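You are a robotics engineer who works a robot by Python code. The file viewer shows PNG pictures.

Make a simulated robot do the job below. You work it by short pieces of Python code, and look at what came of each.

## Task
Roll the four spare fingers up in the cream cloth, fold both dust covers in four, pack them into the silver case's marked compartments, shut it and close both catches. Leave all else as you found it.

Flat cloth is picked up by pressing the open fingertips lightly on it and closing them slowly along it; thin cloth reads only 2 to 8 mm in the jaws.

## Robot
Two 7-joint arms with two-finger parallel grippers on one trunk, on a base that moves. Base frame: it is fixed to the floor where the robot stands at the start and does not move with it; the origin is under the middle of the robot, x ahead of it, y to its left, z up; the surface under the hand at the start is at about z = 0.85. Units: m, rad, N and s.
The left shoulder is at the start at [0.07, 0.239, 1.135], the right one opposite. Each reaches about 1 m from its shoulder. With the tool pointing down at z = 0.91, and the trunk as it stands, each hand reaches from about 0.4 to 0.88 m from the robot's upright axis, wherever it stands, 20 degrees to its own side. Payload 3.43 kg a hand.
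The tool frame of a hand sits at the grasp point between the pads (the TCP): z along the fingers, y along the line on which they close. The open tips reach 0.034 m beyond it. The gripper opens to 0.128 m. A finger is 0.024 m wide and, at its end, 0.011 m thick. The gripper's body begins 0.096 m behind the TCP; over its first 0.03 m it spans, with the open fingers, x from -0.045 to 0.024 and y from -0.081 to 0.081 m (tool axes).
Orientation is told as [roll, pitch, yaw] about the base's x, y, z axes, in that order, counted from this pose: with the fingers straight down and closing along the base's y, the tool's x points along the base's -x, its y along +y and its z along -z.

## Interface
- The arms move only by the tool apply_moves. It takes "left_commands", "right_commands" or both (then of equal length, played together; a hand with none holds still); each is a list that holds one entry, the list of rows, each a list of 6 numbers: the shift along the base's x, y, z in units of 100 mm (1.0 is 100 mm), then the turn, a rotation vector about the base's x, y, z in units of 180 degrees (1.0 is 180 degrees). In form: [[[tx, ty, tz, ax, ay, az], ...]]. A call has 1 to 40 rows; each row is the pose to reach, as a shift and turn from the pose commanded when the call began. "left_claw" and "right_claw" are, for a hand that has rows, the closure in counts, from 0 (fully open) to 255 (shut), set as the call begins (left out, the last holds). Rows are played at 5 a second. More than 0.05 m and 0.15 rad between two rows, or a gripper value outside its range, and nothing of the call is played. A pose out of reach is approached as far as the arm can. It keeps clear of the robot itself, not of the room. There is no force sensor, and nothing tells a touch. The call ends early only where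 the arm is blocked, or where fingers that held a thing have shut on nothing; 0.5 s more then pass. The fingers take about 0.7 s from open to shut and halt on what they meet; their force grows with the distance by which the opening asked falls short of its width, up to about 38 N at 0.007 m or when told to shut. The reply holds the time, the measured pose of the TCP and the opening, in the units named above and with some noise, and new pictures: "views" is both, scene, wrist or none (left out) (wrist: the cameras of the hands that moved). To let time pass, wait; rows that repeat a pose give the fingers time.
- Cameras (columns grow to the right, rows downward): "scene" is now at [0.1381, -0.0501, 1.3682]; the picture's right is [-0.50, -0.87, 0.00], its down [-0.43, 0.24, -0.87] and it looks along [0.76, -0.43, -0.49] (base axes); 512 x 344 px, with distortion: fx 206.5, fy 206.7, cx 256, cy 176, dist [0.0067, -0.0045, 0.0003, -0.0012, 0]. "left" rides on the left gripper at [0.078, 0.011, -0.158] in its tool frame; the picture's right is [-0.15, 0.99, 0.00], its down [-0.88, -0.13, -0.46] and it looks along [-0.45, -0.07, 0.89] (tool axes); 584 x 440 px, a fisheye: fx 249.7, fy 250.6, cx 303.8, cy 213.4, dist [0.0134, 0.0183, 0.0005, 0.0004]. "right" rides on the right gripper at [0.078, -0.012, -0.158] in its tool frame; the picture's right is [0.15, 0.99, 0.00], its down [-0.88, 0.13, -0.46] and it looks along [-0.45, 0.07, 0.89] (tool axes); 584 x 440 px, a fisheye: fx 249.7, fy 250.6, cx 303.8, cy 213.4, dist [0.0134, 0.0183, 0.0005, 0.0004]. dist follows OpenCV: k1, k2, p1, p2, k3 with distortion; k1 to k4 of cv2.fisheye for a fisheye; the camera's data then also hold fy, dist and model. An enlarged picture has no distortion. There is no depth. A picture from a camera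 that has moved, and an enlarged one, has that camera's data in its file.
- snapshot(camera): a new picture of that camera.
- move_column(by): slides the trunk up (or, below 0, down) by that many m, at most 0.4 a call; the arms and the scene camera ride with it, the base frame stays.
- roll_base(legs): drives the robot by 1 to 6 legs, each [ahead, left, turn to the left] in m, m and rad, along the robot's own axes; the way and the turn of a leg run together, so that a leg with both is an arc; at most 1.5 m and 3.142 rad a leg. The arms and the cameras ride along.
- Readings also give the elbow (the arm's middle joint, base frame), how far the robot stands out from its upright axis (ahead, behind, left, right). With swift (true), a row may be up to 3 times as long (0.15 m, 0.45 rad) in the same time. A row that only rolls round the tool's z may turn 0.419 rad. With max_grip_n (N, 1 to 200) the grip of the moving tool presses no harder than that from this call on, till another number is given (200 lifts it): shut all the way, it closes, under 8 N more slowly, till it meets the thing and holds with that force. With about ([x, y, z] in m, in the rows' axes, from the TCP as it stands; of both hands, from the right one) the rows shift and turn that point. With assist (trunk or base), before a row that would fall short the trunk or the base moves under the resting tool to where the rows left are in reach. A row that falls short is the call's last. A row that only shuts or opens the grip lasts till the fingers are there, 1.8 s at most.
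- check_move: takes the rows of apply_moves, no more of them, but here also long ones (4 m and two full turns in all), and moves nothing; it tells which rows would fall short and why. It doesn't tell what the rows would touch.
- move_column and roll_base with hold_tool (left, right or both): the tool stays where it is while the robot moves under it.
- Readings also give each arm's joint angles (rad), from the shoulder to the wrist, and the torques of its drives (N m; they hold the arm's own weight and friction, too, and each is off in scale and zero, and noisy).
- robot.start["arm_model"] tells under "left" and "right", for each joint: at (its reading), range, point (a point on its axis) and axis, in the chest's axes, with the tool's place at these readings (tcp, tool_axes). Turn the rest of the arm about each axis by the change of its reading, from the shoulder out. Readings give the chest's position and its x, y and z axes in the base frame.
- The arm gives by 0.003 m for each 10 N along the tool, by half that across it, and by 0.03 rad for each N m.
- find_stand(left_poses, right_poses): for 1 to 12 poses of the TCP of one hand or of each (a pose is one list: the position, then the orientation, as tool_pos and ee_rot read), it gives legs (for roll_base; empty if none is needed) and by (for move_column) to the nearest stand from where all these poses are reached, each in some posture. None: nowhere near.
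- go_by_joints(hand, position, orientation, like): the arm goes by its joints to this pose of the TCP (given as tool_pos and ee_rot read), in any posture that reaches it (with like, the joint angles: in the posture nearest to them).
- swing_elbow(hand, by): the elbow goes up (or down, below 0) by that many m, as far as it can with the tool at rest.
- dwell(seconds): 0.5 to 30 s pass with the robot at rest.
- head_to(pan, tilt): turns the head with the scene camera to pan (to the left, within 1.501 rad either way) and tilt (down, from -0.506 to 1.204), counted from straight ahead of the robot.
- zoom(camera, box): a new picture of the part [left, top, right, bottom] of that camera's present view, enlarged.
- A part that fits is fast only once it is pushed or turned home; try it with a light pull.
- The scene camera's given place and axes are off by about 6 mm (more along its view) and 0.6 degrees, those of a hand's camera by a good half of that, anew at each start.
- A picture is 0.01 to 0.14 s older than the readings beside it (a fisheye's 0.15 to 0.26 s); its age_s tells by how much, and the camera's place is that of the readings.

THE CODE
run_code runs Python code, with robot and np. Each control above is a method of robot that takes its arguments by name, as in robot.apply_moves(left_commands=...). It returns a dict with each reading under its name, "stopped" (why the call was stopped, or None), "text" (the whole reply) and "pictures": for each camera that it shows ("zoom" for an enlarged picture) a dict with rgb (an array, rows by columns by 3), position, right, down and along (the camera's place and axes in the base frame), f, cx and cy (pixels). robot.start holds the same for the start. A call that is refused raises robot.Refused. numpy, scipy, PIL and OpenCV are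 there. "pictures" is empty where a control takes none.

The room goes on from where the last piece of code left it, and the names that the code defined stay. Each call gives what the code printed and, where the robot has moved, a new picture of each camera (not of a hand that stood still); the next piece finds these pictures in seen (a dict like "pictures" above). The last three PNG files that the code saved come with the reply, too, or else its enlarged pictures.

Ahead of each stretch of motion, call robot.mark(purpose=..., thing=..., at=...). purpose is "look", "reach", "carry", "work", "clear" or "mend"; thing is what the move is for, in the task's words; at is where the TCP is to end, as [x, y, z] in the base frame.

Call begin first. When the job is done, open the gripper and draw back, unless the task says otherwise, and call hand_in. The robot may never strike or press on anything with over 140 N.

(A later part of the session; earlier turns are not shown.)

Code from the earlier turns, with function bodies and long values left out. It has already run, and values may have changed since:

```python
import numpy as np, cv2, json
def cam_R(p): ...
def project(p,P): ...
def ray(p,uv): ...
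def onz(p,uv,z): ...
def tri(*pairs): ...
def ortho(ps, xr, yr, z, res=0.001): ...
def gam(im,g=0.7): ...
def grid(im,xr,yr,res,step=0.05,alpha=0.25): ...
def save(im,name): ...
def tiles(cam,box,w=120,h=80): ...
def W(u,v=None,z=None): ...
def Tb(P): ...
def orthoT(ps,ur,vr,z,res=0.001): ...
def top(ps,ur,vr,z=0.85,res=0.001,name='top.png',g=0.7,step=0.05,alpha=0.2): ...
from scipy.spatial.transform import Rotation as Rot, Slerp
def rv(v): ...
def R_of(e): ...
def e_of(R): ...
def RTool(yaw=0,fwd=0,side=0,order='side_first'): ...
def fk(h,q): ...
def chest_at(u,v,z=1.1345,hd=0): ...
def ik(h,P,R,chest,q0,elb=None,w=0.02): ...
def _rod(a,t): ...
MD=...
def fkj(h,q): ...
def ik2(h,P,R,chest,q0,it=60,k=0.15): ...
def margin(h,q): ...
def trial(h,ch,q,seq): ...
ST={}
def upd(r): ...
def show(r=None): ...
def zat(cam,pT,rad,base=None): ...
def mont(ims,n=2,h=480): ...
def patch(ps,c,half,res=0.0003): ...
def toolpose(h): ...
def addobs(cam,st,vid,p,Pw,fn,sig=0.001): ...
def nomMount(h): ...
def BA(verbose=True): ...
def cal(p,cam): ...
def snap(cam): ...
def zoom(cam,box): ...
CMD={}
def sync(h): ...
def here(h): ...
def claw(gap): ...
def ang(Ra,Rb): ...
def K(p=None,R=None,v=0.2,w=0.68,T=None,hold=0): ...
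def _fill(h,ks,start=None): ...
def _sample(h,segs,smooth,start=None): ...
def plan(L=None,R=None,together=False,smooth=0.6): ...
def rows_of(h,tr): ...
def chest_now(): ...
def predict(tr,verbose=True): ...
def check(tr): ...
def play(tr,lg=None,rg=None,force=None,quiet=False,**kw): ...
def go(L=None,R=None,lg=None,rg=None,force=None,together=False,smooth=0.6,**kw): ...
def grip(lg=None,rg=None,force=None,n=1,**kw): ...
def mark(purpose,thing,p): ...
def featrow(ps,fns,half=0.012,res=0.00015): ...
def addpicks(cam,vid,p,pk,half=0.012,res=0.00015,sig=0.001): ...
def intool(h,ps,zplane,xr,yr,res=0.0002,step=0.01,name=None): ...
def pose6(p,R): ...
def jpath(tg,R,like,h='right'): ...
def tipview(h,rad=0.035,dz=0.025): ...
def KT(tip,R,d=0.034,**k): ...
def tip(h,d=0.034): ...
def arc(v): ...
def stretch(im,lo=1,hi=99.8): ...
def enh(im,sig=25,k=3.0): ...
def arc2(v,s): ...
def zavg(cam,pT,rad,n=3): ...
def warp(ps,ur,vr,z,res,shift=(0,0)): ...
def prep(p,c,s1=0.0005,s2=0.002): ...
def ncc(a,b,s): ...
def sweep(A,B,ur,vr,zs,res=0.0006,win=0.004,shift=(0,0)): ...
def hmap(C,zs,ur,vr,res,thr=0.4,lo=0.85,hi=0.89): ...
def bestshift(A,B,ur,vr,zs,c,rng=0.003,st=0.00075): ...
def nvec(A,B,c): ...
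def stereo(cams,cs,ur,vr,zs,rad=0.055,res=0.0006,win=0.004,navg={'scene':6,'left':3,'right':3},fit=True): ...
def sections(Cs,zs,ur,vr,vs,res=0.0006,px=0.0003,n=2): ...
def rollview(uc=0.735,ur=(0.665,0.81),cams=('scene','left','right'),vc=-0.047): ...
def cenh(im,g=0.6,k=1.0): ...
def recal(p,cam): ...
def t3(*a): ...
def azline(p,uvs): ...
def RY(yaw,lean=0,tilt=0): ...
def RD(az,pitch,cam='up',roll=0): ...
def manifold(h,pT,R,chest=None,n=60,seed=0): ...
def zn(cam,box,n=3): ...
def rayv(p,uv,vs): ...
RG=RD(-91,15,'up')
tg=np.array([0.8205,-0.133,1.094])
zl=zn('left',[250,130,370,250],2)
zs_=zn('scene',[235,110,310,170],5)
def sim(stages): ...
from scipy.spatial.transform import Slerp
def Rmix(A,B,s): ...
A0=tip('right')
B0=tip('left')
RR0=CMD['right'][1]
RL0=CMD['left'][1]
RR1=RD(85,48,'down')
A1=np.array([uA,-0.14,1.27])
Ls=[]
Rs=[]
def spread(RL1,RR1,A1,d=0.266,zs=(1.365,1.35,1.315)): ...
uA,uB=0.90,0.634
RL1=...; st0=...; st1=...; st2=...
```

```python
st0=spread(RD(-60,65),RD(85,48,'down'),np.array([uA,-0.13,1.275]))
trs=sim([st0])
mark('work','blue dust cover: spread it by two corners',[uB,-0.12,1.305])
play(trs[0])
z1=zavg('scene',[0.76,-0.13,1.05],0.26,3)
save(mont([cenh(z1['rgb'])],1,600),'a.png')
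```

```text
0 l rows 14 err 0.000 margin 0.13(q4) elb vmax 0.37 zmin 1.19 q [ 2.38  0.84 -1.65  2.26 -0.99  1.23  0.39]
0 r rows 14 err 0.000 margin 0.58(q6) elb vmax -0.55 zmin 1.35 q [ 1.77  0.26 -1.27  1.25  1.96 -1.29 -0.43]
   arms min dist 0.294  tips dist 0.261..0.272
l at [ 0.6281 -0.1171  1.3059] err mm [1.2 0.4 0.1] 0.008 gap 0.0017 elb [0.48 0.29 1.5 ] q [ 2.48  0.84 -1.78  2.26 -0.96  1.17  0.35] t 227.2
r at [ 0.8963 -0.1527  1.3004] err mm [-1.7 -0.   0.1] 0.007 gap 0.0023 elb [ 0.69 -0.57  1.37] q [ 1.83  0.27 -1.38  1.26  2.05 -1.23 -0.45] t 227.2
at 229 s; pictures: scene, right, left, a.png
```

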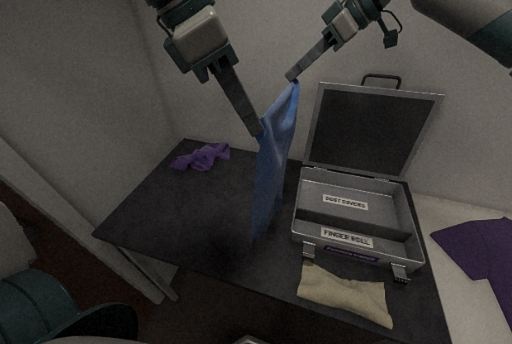

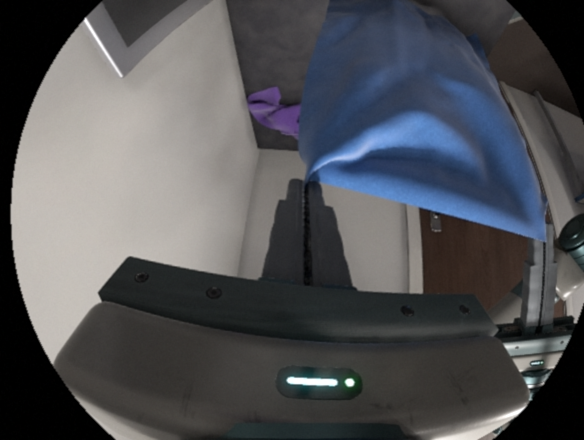

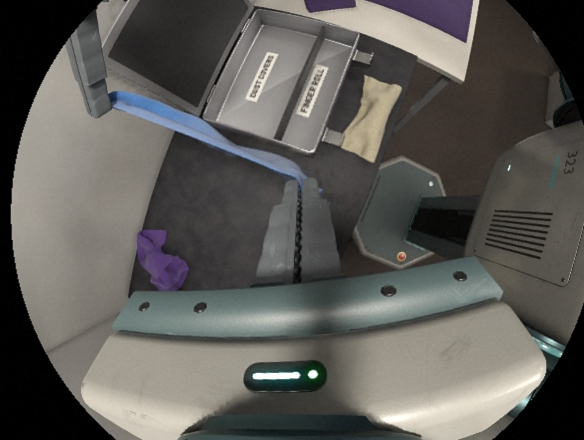

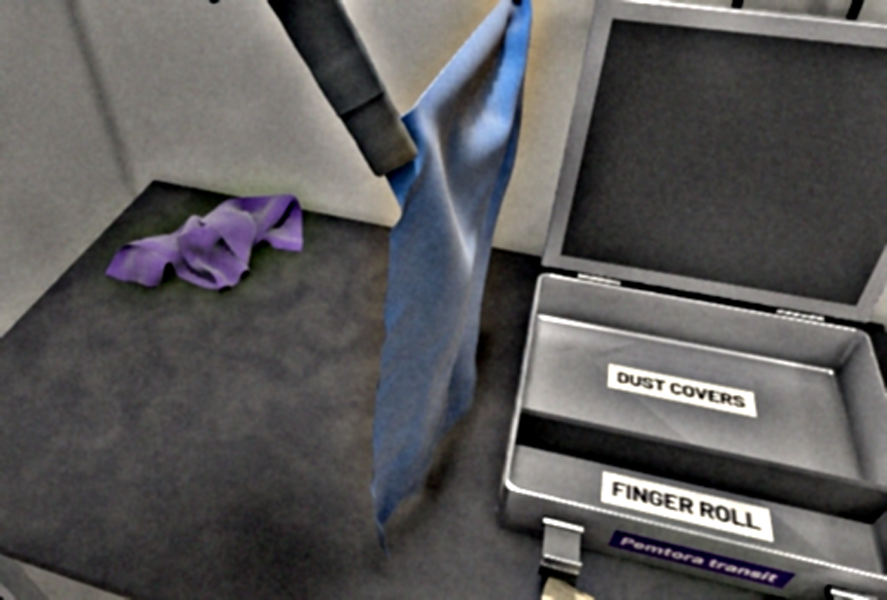

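```python
zs_=zn('scene',[225,180,305,260],6); zl=zn('left',[200,120,340,220],2); zr=zn('right',[330,0,520,120],2)
save(mont([cenh(zs_['rgb'],0.5),cenh(zl['rgb'],0.6),cenh(zr['rgb'],0.6)],3,500),'a.png'); print(zl['rgb'].shape,zr['rgb'].shape)
```

```text
(584, 584, 3) (584, 584, 3)
at 229 s; pictures: a.png
```

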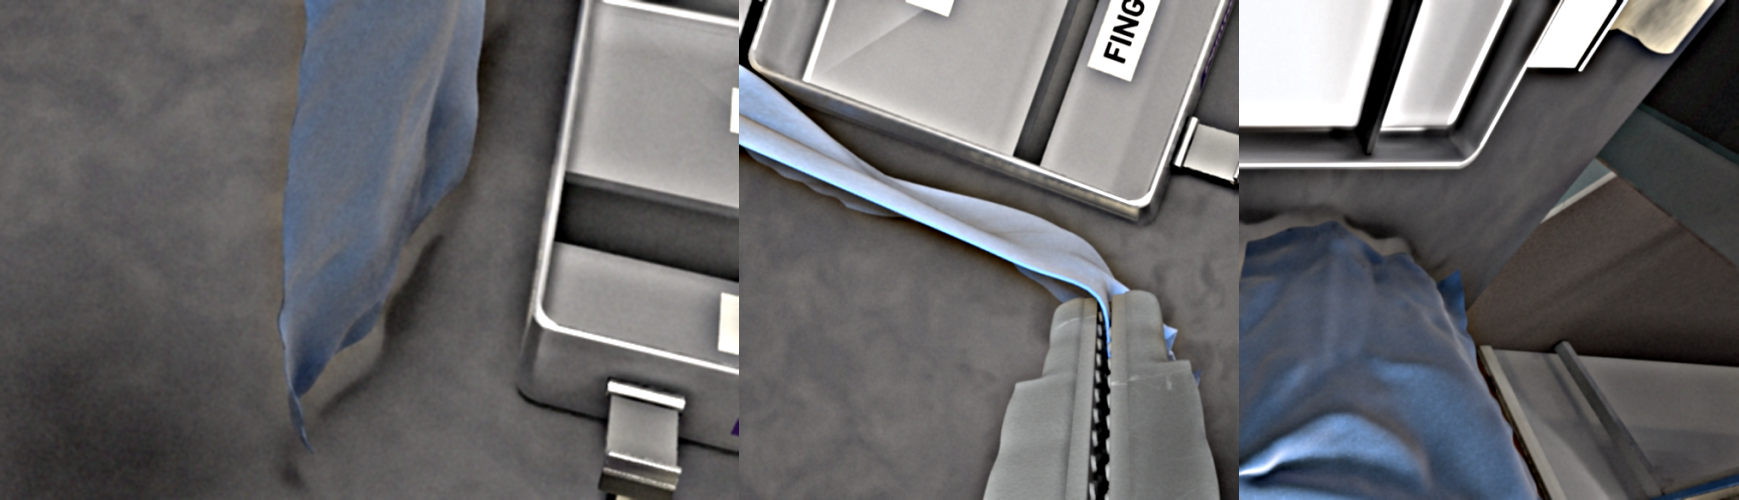

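```python
a=584/500; b=346/500
print('near corner',t3((zs_,(310*b,452*b)),(zr,(221*a,270*a))))
print('edge pt',t3((zs_,(338*b,353*b)),(zr,(168*a,253*a))))
print('edge pt',t3((zs_,(384*b,315*b)),(zr,(98*a,222*a))))
for z in(0.865,0.875,0.885): print(Tb(onz(zs_,(467*b,178*b),z)))
print(tip('left'),tip('right'))
```

```text
near corner (array([ 0.5982, -0.139 ,  0.8929]), array([0.0011, 0.0011]))
edge pt (array([ 0.6646, -0.1364,  0.8629]), array([0.0029, 0.0029]))
edge pt (array([ 0.7491, -0.1366,  0.7682]), array([0.0028, 0.0028]))
[ 0.7921 -0.1724  0.865 ]
[ 0.7847 -0.1732  0.875 ]
[ 0.7773 -0.174   0.885 ]
[ 0.634 -0.13   1.275] [ 0.9   -0.13   1.275]
at 229 s; pictures: none, as the robot has not moved
```

```python
uA,uB=0.897,0.637
st1=dict(L=[KT([uB,-0.14,1.256],RD(-58,67),v=0.08),KT([uB,0.075,1.06],RTool(165,5,0),v=0.11)],R=[KT([uA,-0.14,1.256],RD(85,48,'down'),v=0.08),KT([uA,0.075,1.06],RD(80,52,'down'),v=0.11)],smooth=0.5)
st2=dict(L=[KT([uB,-0.06,0.98],RTool(170,5,-10)),KT([uB,-0.13,0.865],RTool(175,5,-20))],R=[KT([uA,-0.06,0.98],RD(80,60,'down')),KT([uA,-0.13,0.865],RD(80,60,'down'))])
trs=sim([st1,st2]); print(check(trs[0]))
```

```text
0 l rows 18 err 0.000 margin 0.18(q4) elb vmax 0.36 zmin 1.35 q [ 2.09  1.09 -1.97  2.27 -1.27  1.51  0.85]
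0 r rows 18 err 0.000 margin 0.24(q2) elb vmax -0.38 zmin 1.25 q [ 1.56 -0.16 -1.49  0.99  1.7  -0.99 -0.29]
   arms min dist 0.181  tips dist 0.259..0.266
1 l rows 11 err 0.000 margin 0.20(q4) elb vmax 0.36 zmin 1.27 q [ 1.64  0.26 -2.06  2.06 -1.57  1.45  1.68]
1 r rows 11 err 0.000 margin 0.25(q2) elb vmax -0.38 zmin 1.15 q [ 1.32  0.22 -1.58  1.31  1.53 -0.94 -0.36]
   arms min dist 0.152  tips dist 0.260..0.260
every row is in reach
at 229 s; pictures: scene
```

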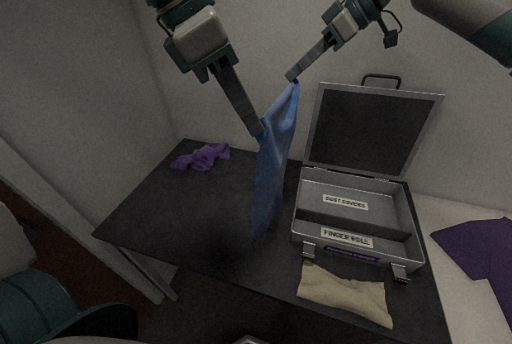

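```python
mark('work','blue dust cover: first fold',[uB,0.075,1.094])
play(trs[0])
z1=zavg('scene',[0.76,-0.03,0.92],0.22,4)
save(mont([cenh(z1['rgb'])],1,600),'a.png')
```

```text
l at [0.6408 0.0753 1.0934] err mm [ 0.8  0.3 -0.5] 0.007 gap 0.0017 elb [0.48 0.36 1.38] q [ 2.23  1.07 -2.14  2.28 -1.25  1.43  0.82] t 233.2
r at [0.8941 0.0542 1.087 ] err mm [ 0.7 -0.1  0.2] 0.005 gap 0.0023 elb [ 0.7  -0.39  1.27] q [ 1.62 -0.15 -1.59  1.01  1.8  -0.93 -0.29] t 233.2
at 233 s; pictures: scene, right, left, a.png
```

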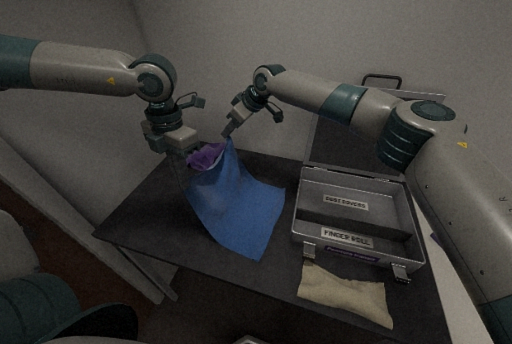

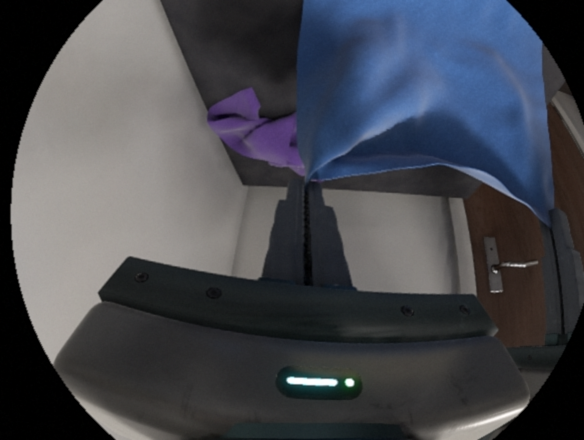

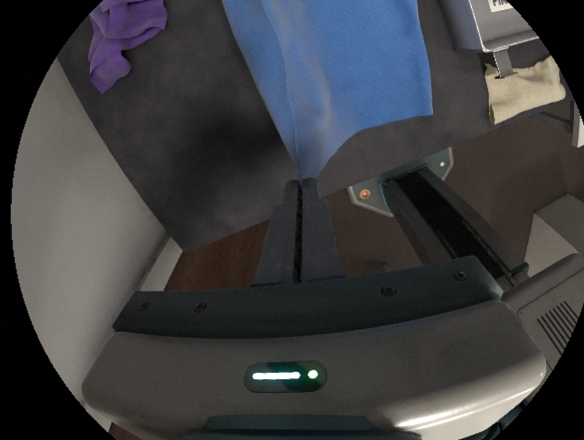

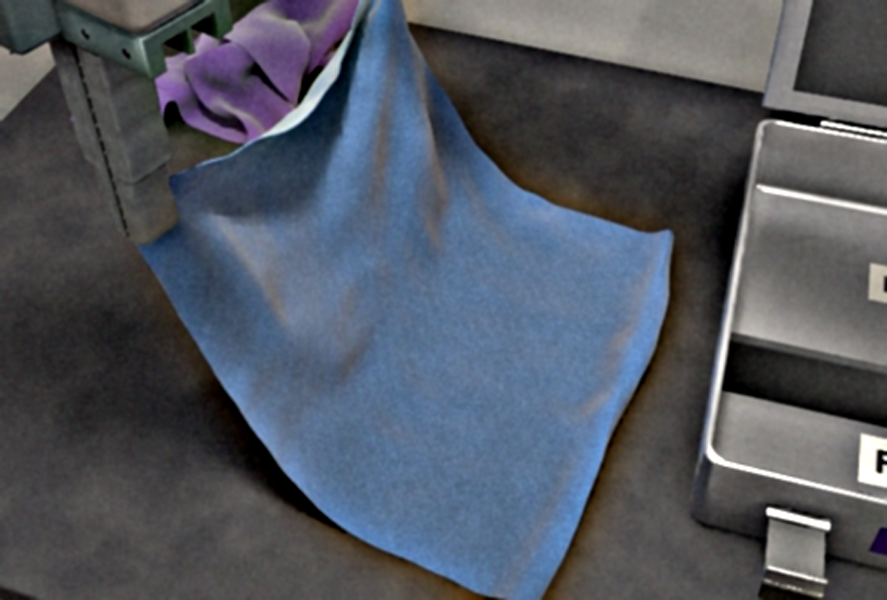

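```python
zs_=zn('scene',[175,130,300,270],5); zl=zn('left',[290,0,470,180],2)
im1=top([zs_],(0.55,0.98),(-0.24,0.14),0.853,0.0007,None); im2=top([zl],(0.55,0.98),(-0.24,0.14),0.853,0.0007,None)
save(mont([im1,im2,cenh(zs_['rgb'])],3,614),'a.png')
```

```text
at 233 s; pictures: a.png
```

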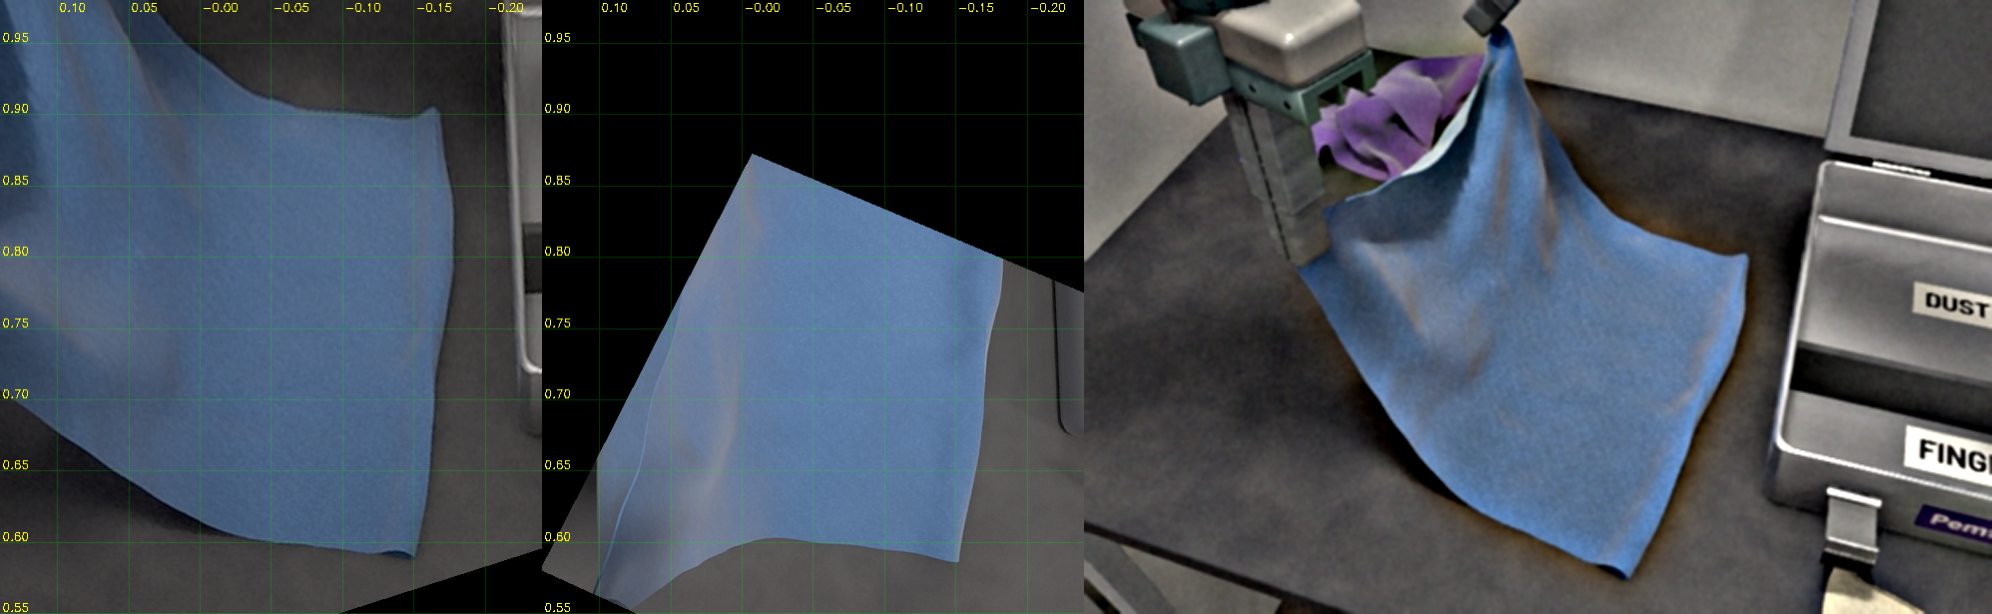

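```python
def pr(uB,vB,z,RL,RRr,dv=-0.008,d=0.264,v=0.11): return KT([uB,vB,z],RL,v=v),KT([uB+d,vB+dv,z],RRr,v=v)
ks=[pr(0.622,0.045,1.025,RTool(167,5,0),RD(80,52,'down'),-0.008),
    pr(0.612,-0.025,0.995,RTool(170,5,-5),RD(80,53,'down'),-0.012),
    pr(0.604,-0.09,0.94,RTool(173,5,-10),RD(80,54,'down'),-0.012,0.265),
    pr(0.600,-0.130,0.872,RTool(175,5,-15),RD(80,55,'down'),-0.013,0.266)]
trs=sim([dict(L=[k[0] for k in ks],R=[k[1] for k in ks],smooth=0.6)])
mark('work','blue dust cover: first fold',[0.603,-0.139,0.905])
play(trs[0])
zs_=zn('scene',[175,140,300,280],5); zl=tipview('left',0.05); zr=tipview('right',0.05)
im1=top([zs_],(0.55,0.98),(-0.24,0.14),0.856,0.0007,None)
save(mont([im1,cenh(zs_['rgb']),cenh(zl['rgb']),cenh(zr['rgb'])],2,560),'a.png')
```

```text
0 l rows 17 err 0.000 margin 0.13(q4) elb vmax 0.36 zmin 1.27 q [ 1.65  0.3  -2.05  2.21 -1.61  1.38  1.79]
0 r rows 17 err 0.000 margin 0.25(q2) elb vmax -0.38 zmin 1.16 q [ 1.33  0.33 -1.64  1.5   1.52 -0.81 -0.28]
   arms min dist 0.168  tips dist 0.260..0.266
l at [ 0.603 -0.138  0.904] err mm [ 0.2  0.8 -0.7] 0.004 gap 0.0017 elb [0.7  0.07 1.32] q [ 1.77  0.25 -2.19  2.23 -1.59  1.22  1.8 ] t 238.0
r at [ 0.8626 -0.1623  0.8997] err mm [ 0.  -0.1 -0.2] 0.003 gap 0.0023 elb [ 0.69 -0.59  1.18] q [ 1.42  0.32 -1.77  1.52  1.58 -0.72 -0.25] t 238.0
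at 238 s; pictures: scene, right, left, a.png
```

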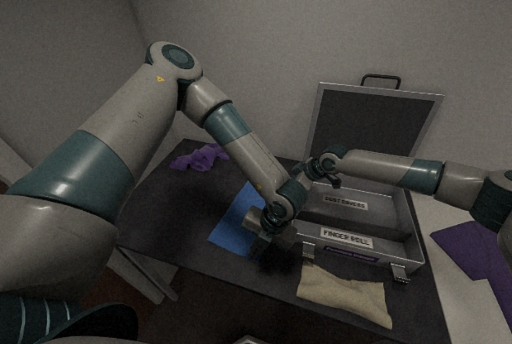

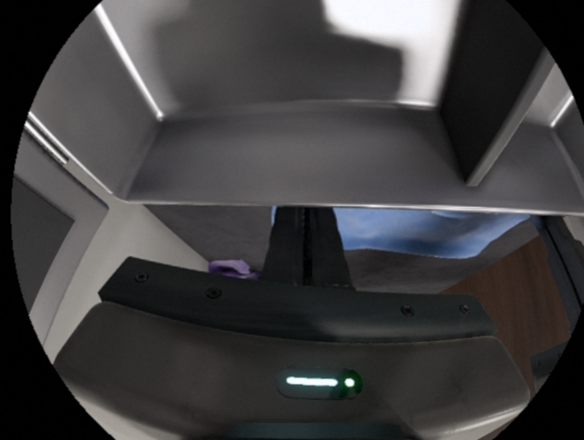

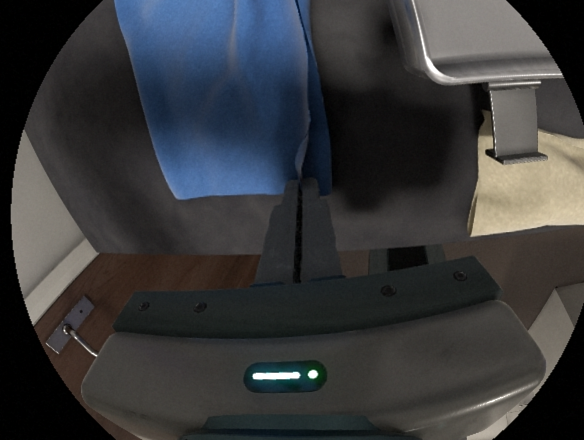

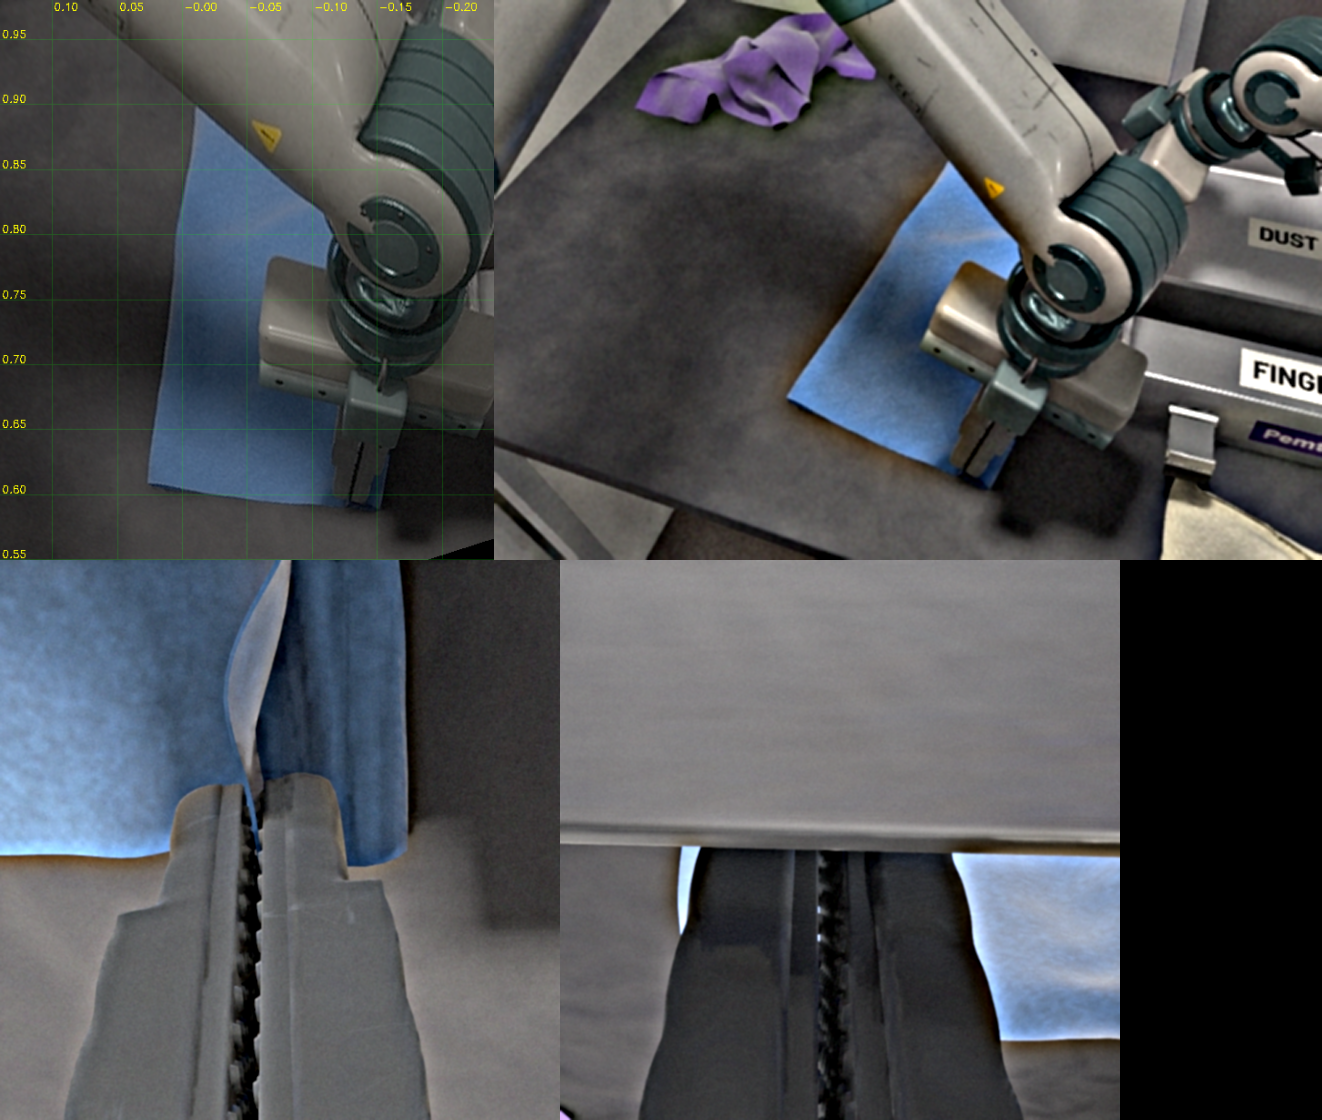

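```python
zl=zn('left',[110,0,350,220],2); zr=zn('right',[260,180,560,290],2); zs_=zn('scene',[200,170,280,265],6)
save(mont([cenh(zl['rgb'],0.7,1.5),cenh(zr['rgb'],0.6),cenh(zs_['rgb'],0.6,1.5)],3,600),'a.png')
```

```text
at 238 s; pictures: none, as the robot has not moved
```

View /workdir/runs/start0/a.png

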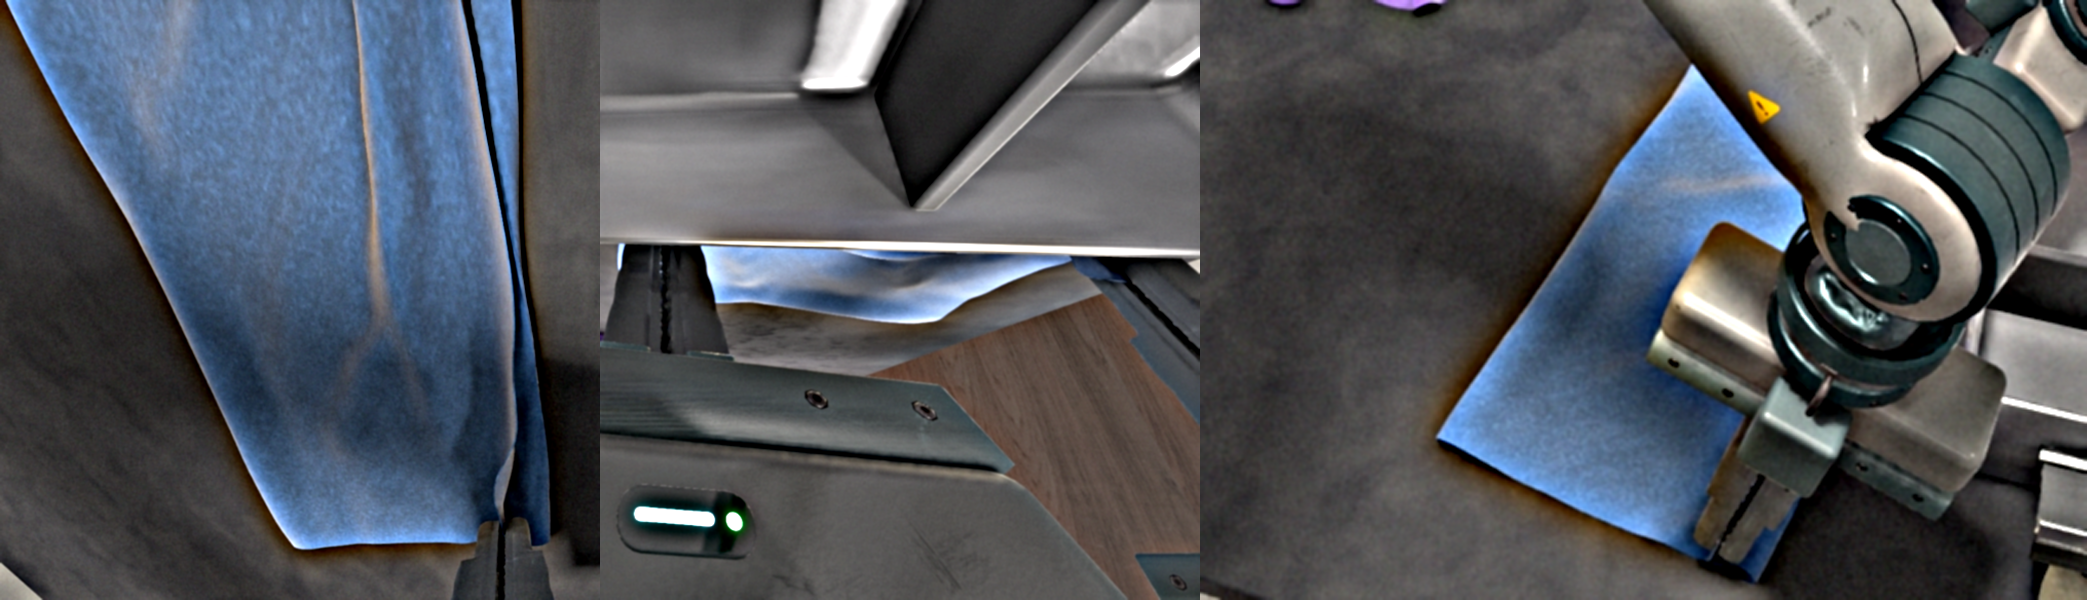

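```python
ks=[pr(0.606,-0.10,0.97,RTool(170,5,-8),RD(80,54,'down'),-0.008,0.265,0.16),
    pr(0.625,-0.10,1.14,Rmix(RTool(165,5,0),RD(-58,67),0.5),RD(82,50,'down'),-0.003,0.263,0.16),
    pr(0.635,-0.15,1.295,RD(-58,67),RD(85,48,'down'),0,0.261,0.14)]
trs=sim([dict(L=[k[0] for k in ks],R=[k[1] for k in ks],smooth=0.6)])
mark('mend','blue dust cover: lift to free the tucked hem',[0.628,-0.139,1.326])
play(trs[0])
zs_=zn('scene',[225,170,305,250],6); zl=zn('left',[200,120,360,230],2); zr=zn('right',[300,0,520,120],2)
save(mont([cenh(zs_['rgb'],0.5),cenh(zl['rgb'],0.6),cenh(zr['rgb'],0.6)],3,500),'a.png')
```

```text
0 l rows 18 err 0.000 margin 0.11(q4) elb vmax 0.27 zmin 1.31 q [ 2.23  0.76 -1.43  2.19 -1.02  1.4   0.53]
0 r rows 18 err 0.000 margin 0.68(q2) elb vmax -0.57 zmin 1.18 q [ 1.8   0.29 -1.28  1.25  2.   -1.31 -0.44]
   arms min dist 0.169  tips dist 0.261..0.266
l at [ 0.6288 -0.1373  1.3254] err mm [ 0.8  1.4 -0.9] 0.007 gap 0.0017 elb [0.52 0.27 1.49] q [ 2.35  0.77 -1.56  2.2  -0.98  1.32  0.48] t 242.3
r at [ 0.8938 -0.1708  1.3201] err mm [-0.2  1.9 -0.2] 0.005 gap 0.0023 elb [ 0.68 -0.58  1.38] q [ 1.87  0.3  -1.39  1.26  2.09 -1.24 -0.46] t 242.3
at 244 s; pictures: scene, right, left, a.png
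```

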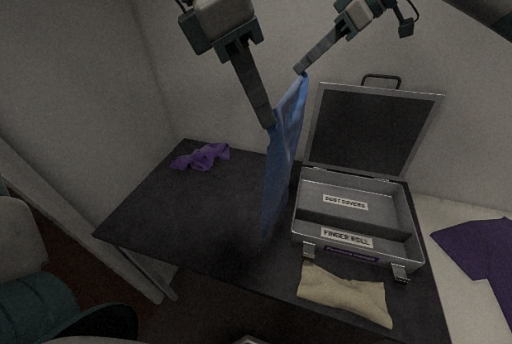

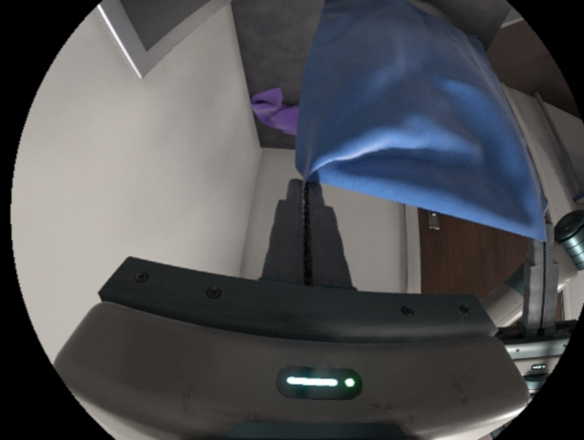

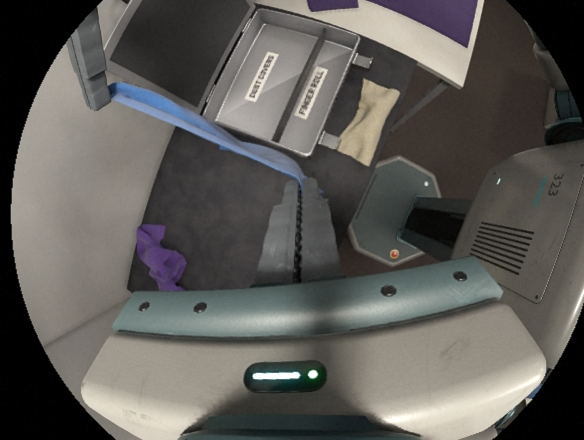

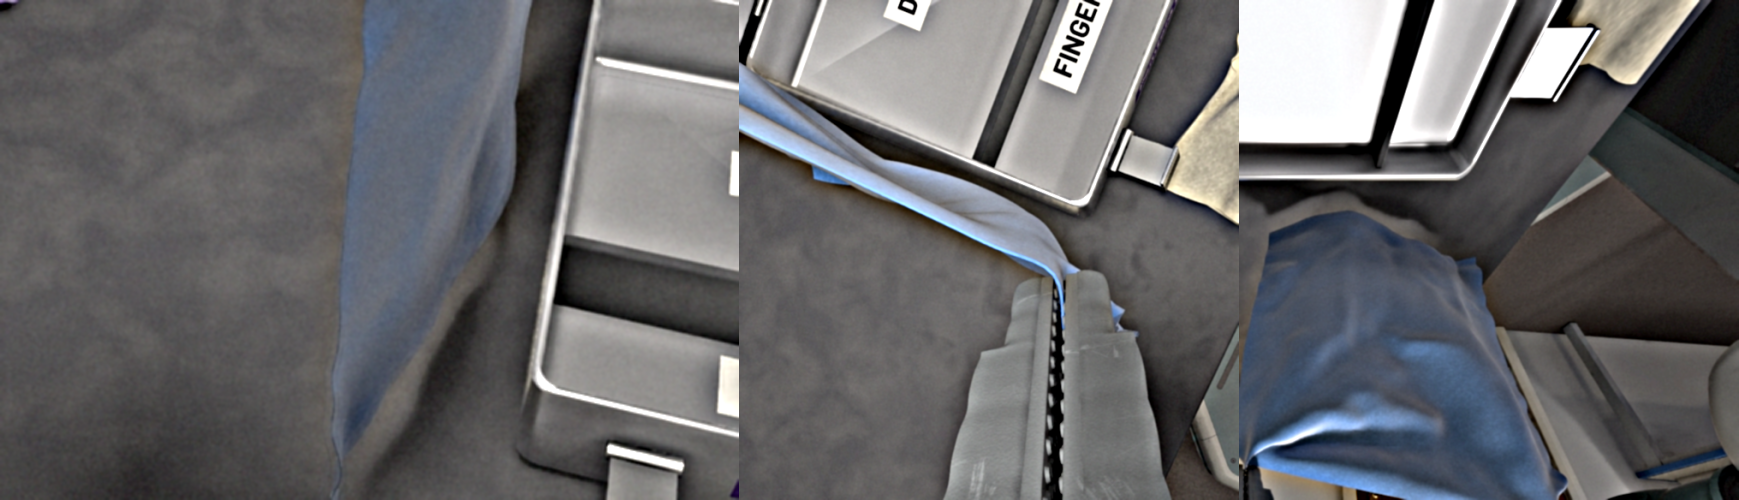

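```python
zr1=zn('right',[310,0,410,50],3); zr2=zn('right',[400,0,510,80],3); zl1=zn('left',[205,125,265,175],3); zs1=zn('scene',[245,195,295,245],8)
save(mont([cenh(zr1['rgb'],0.5,1.5),cenh(zr2['rgb'],0.5,1.5),cenh(zl1['rgb'],0.6),cenh(zs1['rgb'],0.5,1.5)],2,500),'a.png')
```

```text
at 244 s; pictures: a.png
```

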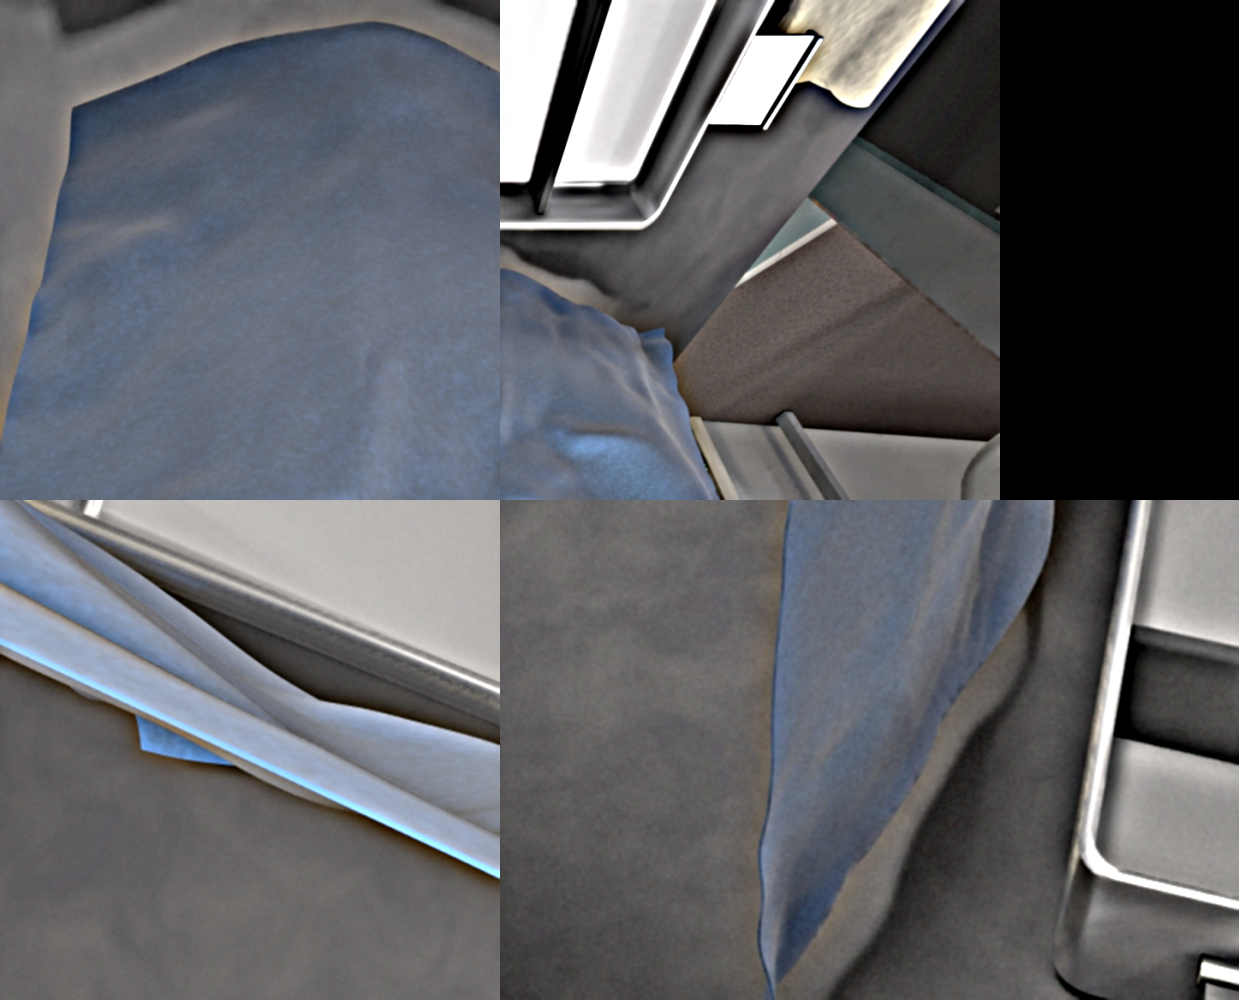

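View /workdir/runs/start0/a.png

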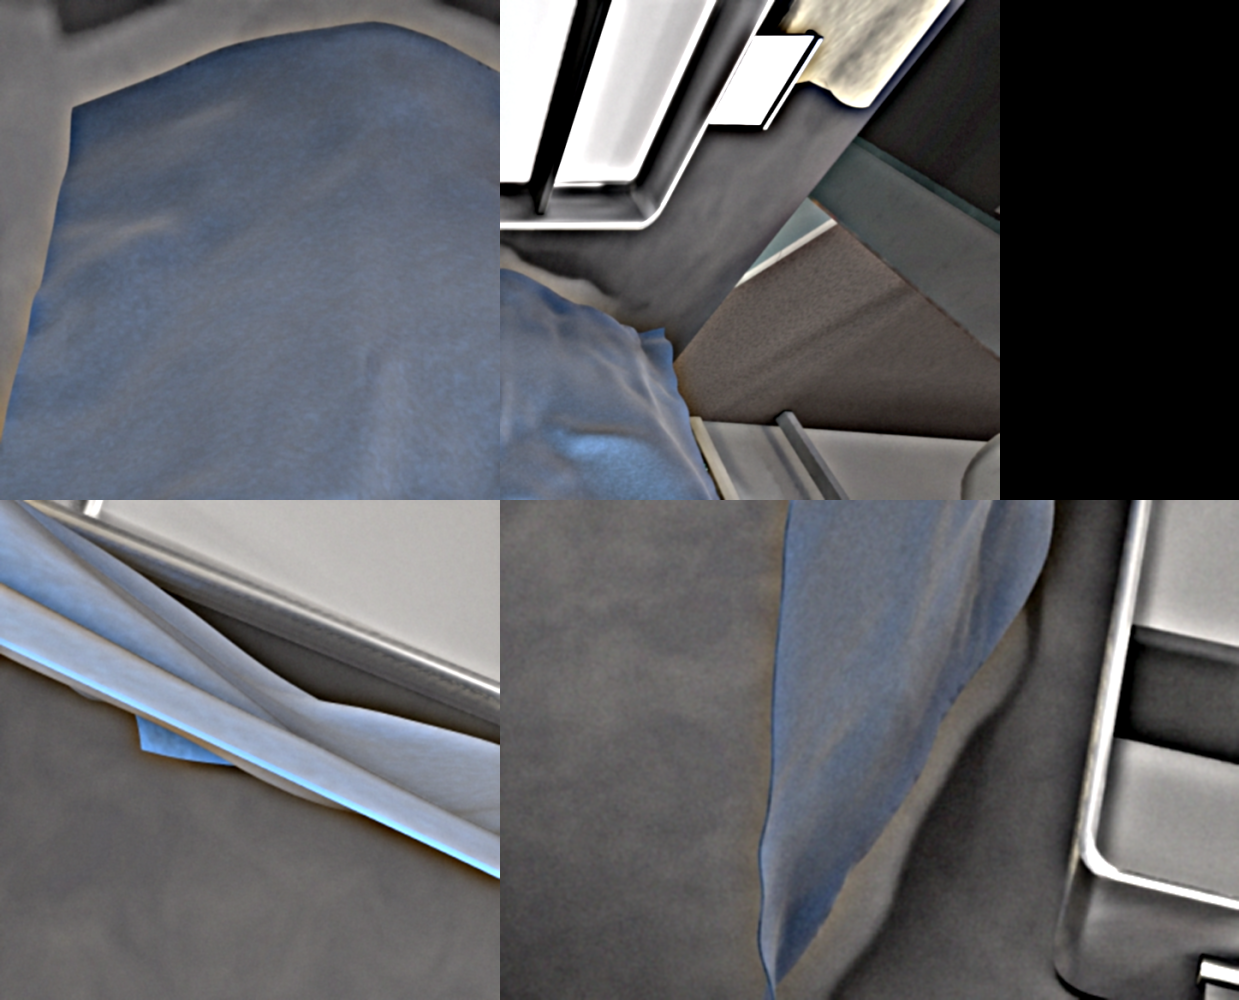

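```python
a=584/500; b=346/500
print('far corner',t3((zr1,(73*a,107*a)),(zl1,(141*a,250*a))))
zs2=zn('scene',[245,215,285,255],8); save(cenh(zs2['rgb'],0.5,1.5),'b.png')
print('near corner',t3((zr2,(165*a,328*a)),(zs1,(270*b,500*b))))
print('bulge',t3((zr1,(375*a,22*a)),(zs1,(548*b,55*b))))
```

```text
far corner (array([ 0.8982, -0.1568,  0.8992]), array([0.0011, 0.0011]))
near corner (array([ 0.6063, -0.1544,  0.9263]), array([0.0038, 0.0038]))
bulge (array([ 0.7961, -0.191 ,  0.9151]), array([0.0018, 0.0018]))
at 244 s; pictures: b.png
```

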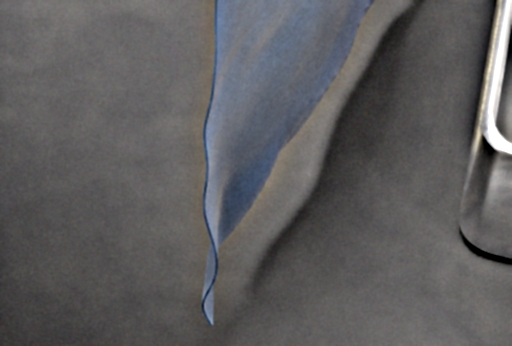

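```python
def pr2(uB,vB,z,RL,RRr,dz=0.012,dv=0,d=0.261,v=0.11,hold=0): return KT([uB,vB,z],RL,v=v,hold=hold),KT([uB+d,vB+dv,z+dz],RRr,v=v,hold=hold)
RLa=RD(-58,67); RLb=RTool(165,5,0); RRa=RD(85,48,'down')
ks=[pr2(0.635,-0.163,1.246,RLa,RRa,v=0.07,hold=0.3),
    pr2(0.635,-0.098,1.219,Rmix(RLa,RLb,0.2),RRa,v=0.10),
    pr2(0.635,-0.04,1.17,Rmix(RLa,RLb,0.45),RRa,d=0.263,v=0.11)]
trs=sim([dict(L=[k[0] for k in ks],R=[k[1] for k in ks],smooth=0.4)])
mark('work','blue dust cover: first fold',[0.632,-0.035,1.203])
play(trs[0])
zs_=zn('scene',[215,170,305,270],6); zl=zn('left',[260,40,420,200],2)
save(mont([cenh(zs_['rgb'],0.6,1.5),cenh(zl['rgb'],0.7,1.5)],3,600),'a.png')
```

```text
0 l rows 15 err 0.000 margin 0.17(q4) elb vmax 0.33 zmin 1.41 q [ 2.17  0.95 -1.68  2.34 -1.14  1.43  0.71]
0 r rows 15 err 0.000 margin 0.52(q2) elb vmax -0.50 zmin 1.31 q [ 1.68  0.12 -1.38  1.22  1.87 -1.11 -0.4 ]
   arms min dist 0.245  tips dist 0.261..0.263
l at [ 0.632  -0.034   1.2025] err mm [ 0.7  0.6 -0.9] 0.003 gap 0.0017 elb [0.5  0.32 1.42] q [ 2.25  0.95 -1.77  2.35 -1.12  1.39  0.69] t 247.9
r at [ 0.896  -0.0616  1.207 ] err mm [ 0.   1.  -0.3] 0.006 gap 0.0023 elb [ 0.71 -0.51  1.33] q [ 1.74  0.13 -1.49  1.24  1.97 -1.03 -0.4 ] t 247.9
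at 248 s; pictures: scene, right, left, a.png
```

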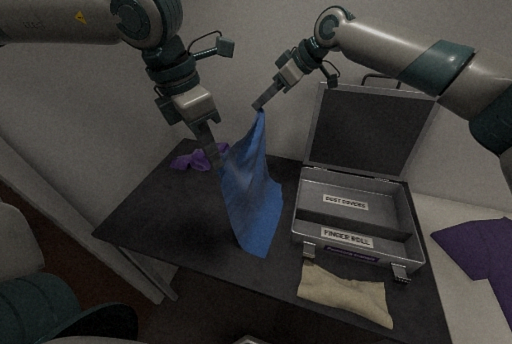

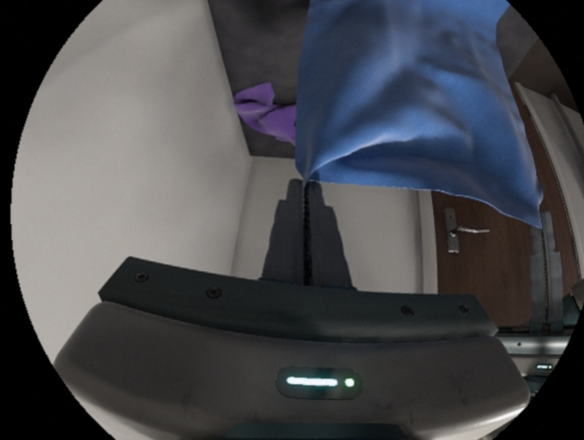

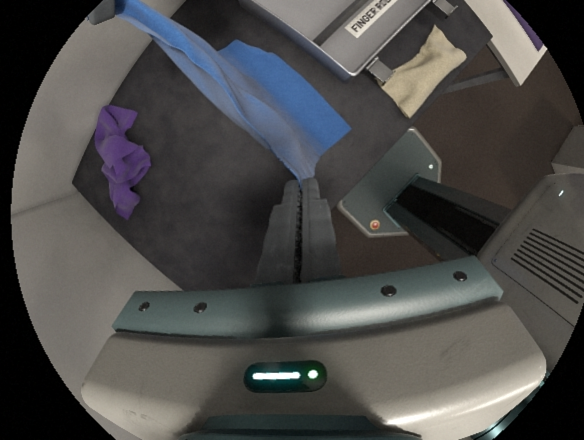

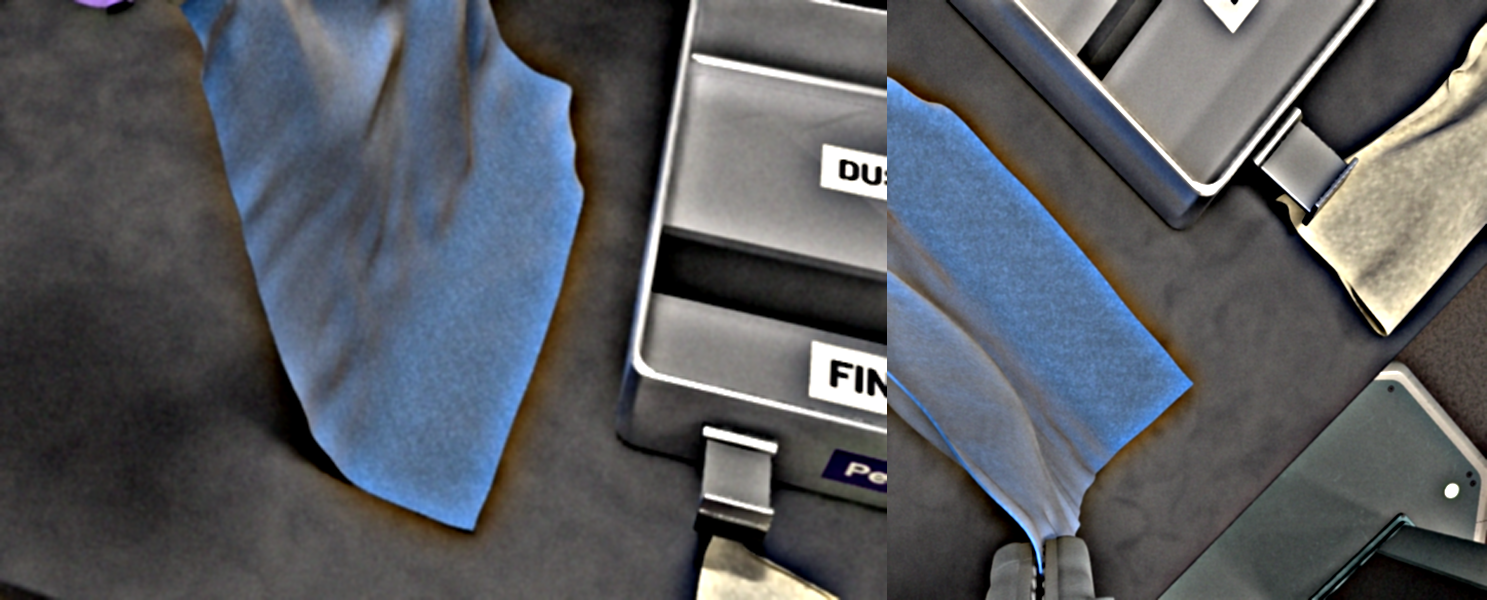

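```python
b=346/600
print(Tb(onz(zs_,(474*b,529*b),0.853)),Tb(onz(zs_,(571*b,88*b),0.853)))
ks=[pr2(0.633,0.06,1.06,RLb,RD(82,50,'down'),d=0.266,v=0.12),
    pr2(0.630,0.085,0.998,RTool(168,5,0),RD(80,52,'down'),d=0.267,v=0.11)]
trs=sim([dict(L=[k[0] for k in ks],R=[k[1] for k in ks],smooth=0.4)])
mark('work','blue dust cover: first fold',[0.633,0.085,1.032])
play(trs[0])
zs_=zn('scene',[175,140,300,280],5); zl=zn('left',[290,0,520,180],2)
im1=top([zs_],(0.55,0.98),(-0.24,0.14),0.853,0.0007,None)
save(mont([im1,cenh(zs_['rgb'])],3,614),'a.png')
```

```text
[ 0.6068 -0.1674  0.853 ] [ 0.9169 -0.1471  0.853 ]
0 l rows 12 err 0.000 margin 0.17(q4) elb vmax 0.37 zmin 1.31 q [ 1.92  1.14 -1.95  2.31 -1.43  1.47  0.92]
0 r rows 12 err 0.000 margin 0.22(q2) elb vmax -0.37 zmin 1.23 q [ 1.52 -0.18 -1.57  0.96  1.72 -0.91 -0.32]
   arms min dist 0.185  tips dist 0.263..0.267
l at [0.6332 0.0856 1.0314] err mm [ 0.2  0.6 -0.5] 0.005 gap 0.0017 elb [0.48 0.37 1.33] q [ 2.02  1.13 -2.07  2.31 -1.41  1.42  0.91] t 251.1
r at [0.8928 0.065  1.0365] err mm [-0.6  0.6 -0.3] 0.004 gap 0.0023 elb [ 0.7  -0.38  1.25] q [ 1.57 -0.18 -1.66  0.98  1.81 -0.85 -0.31] t 251.1
at 251 s; pictures: scene, right, left, a.png
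```

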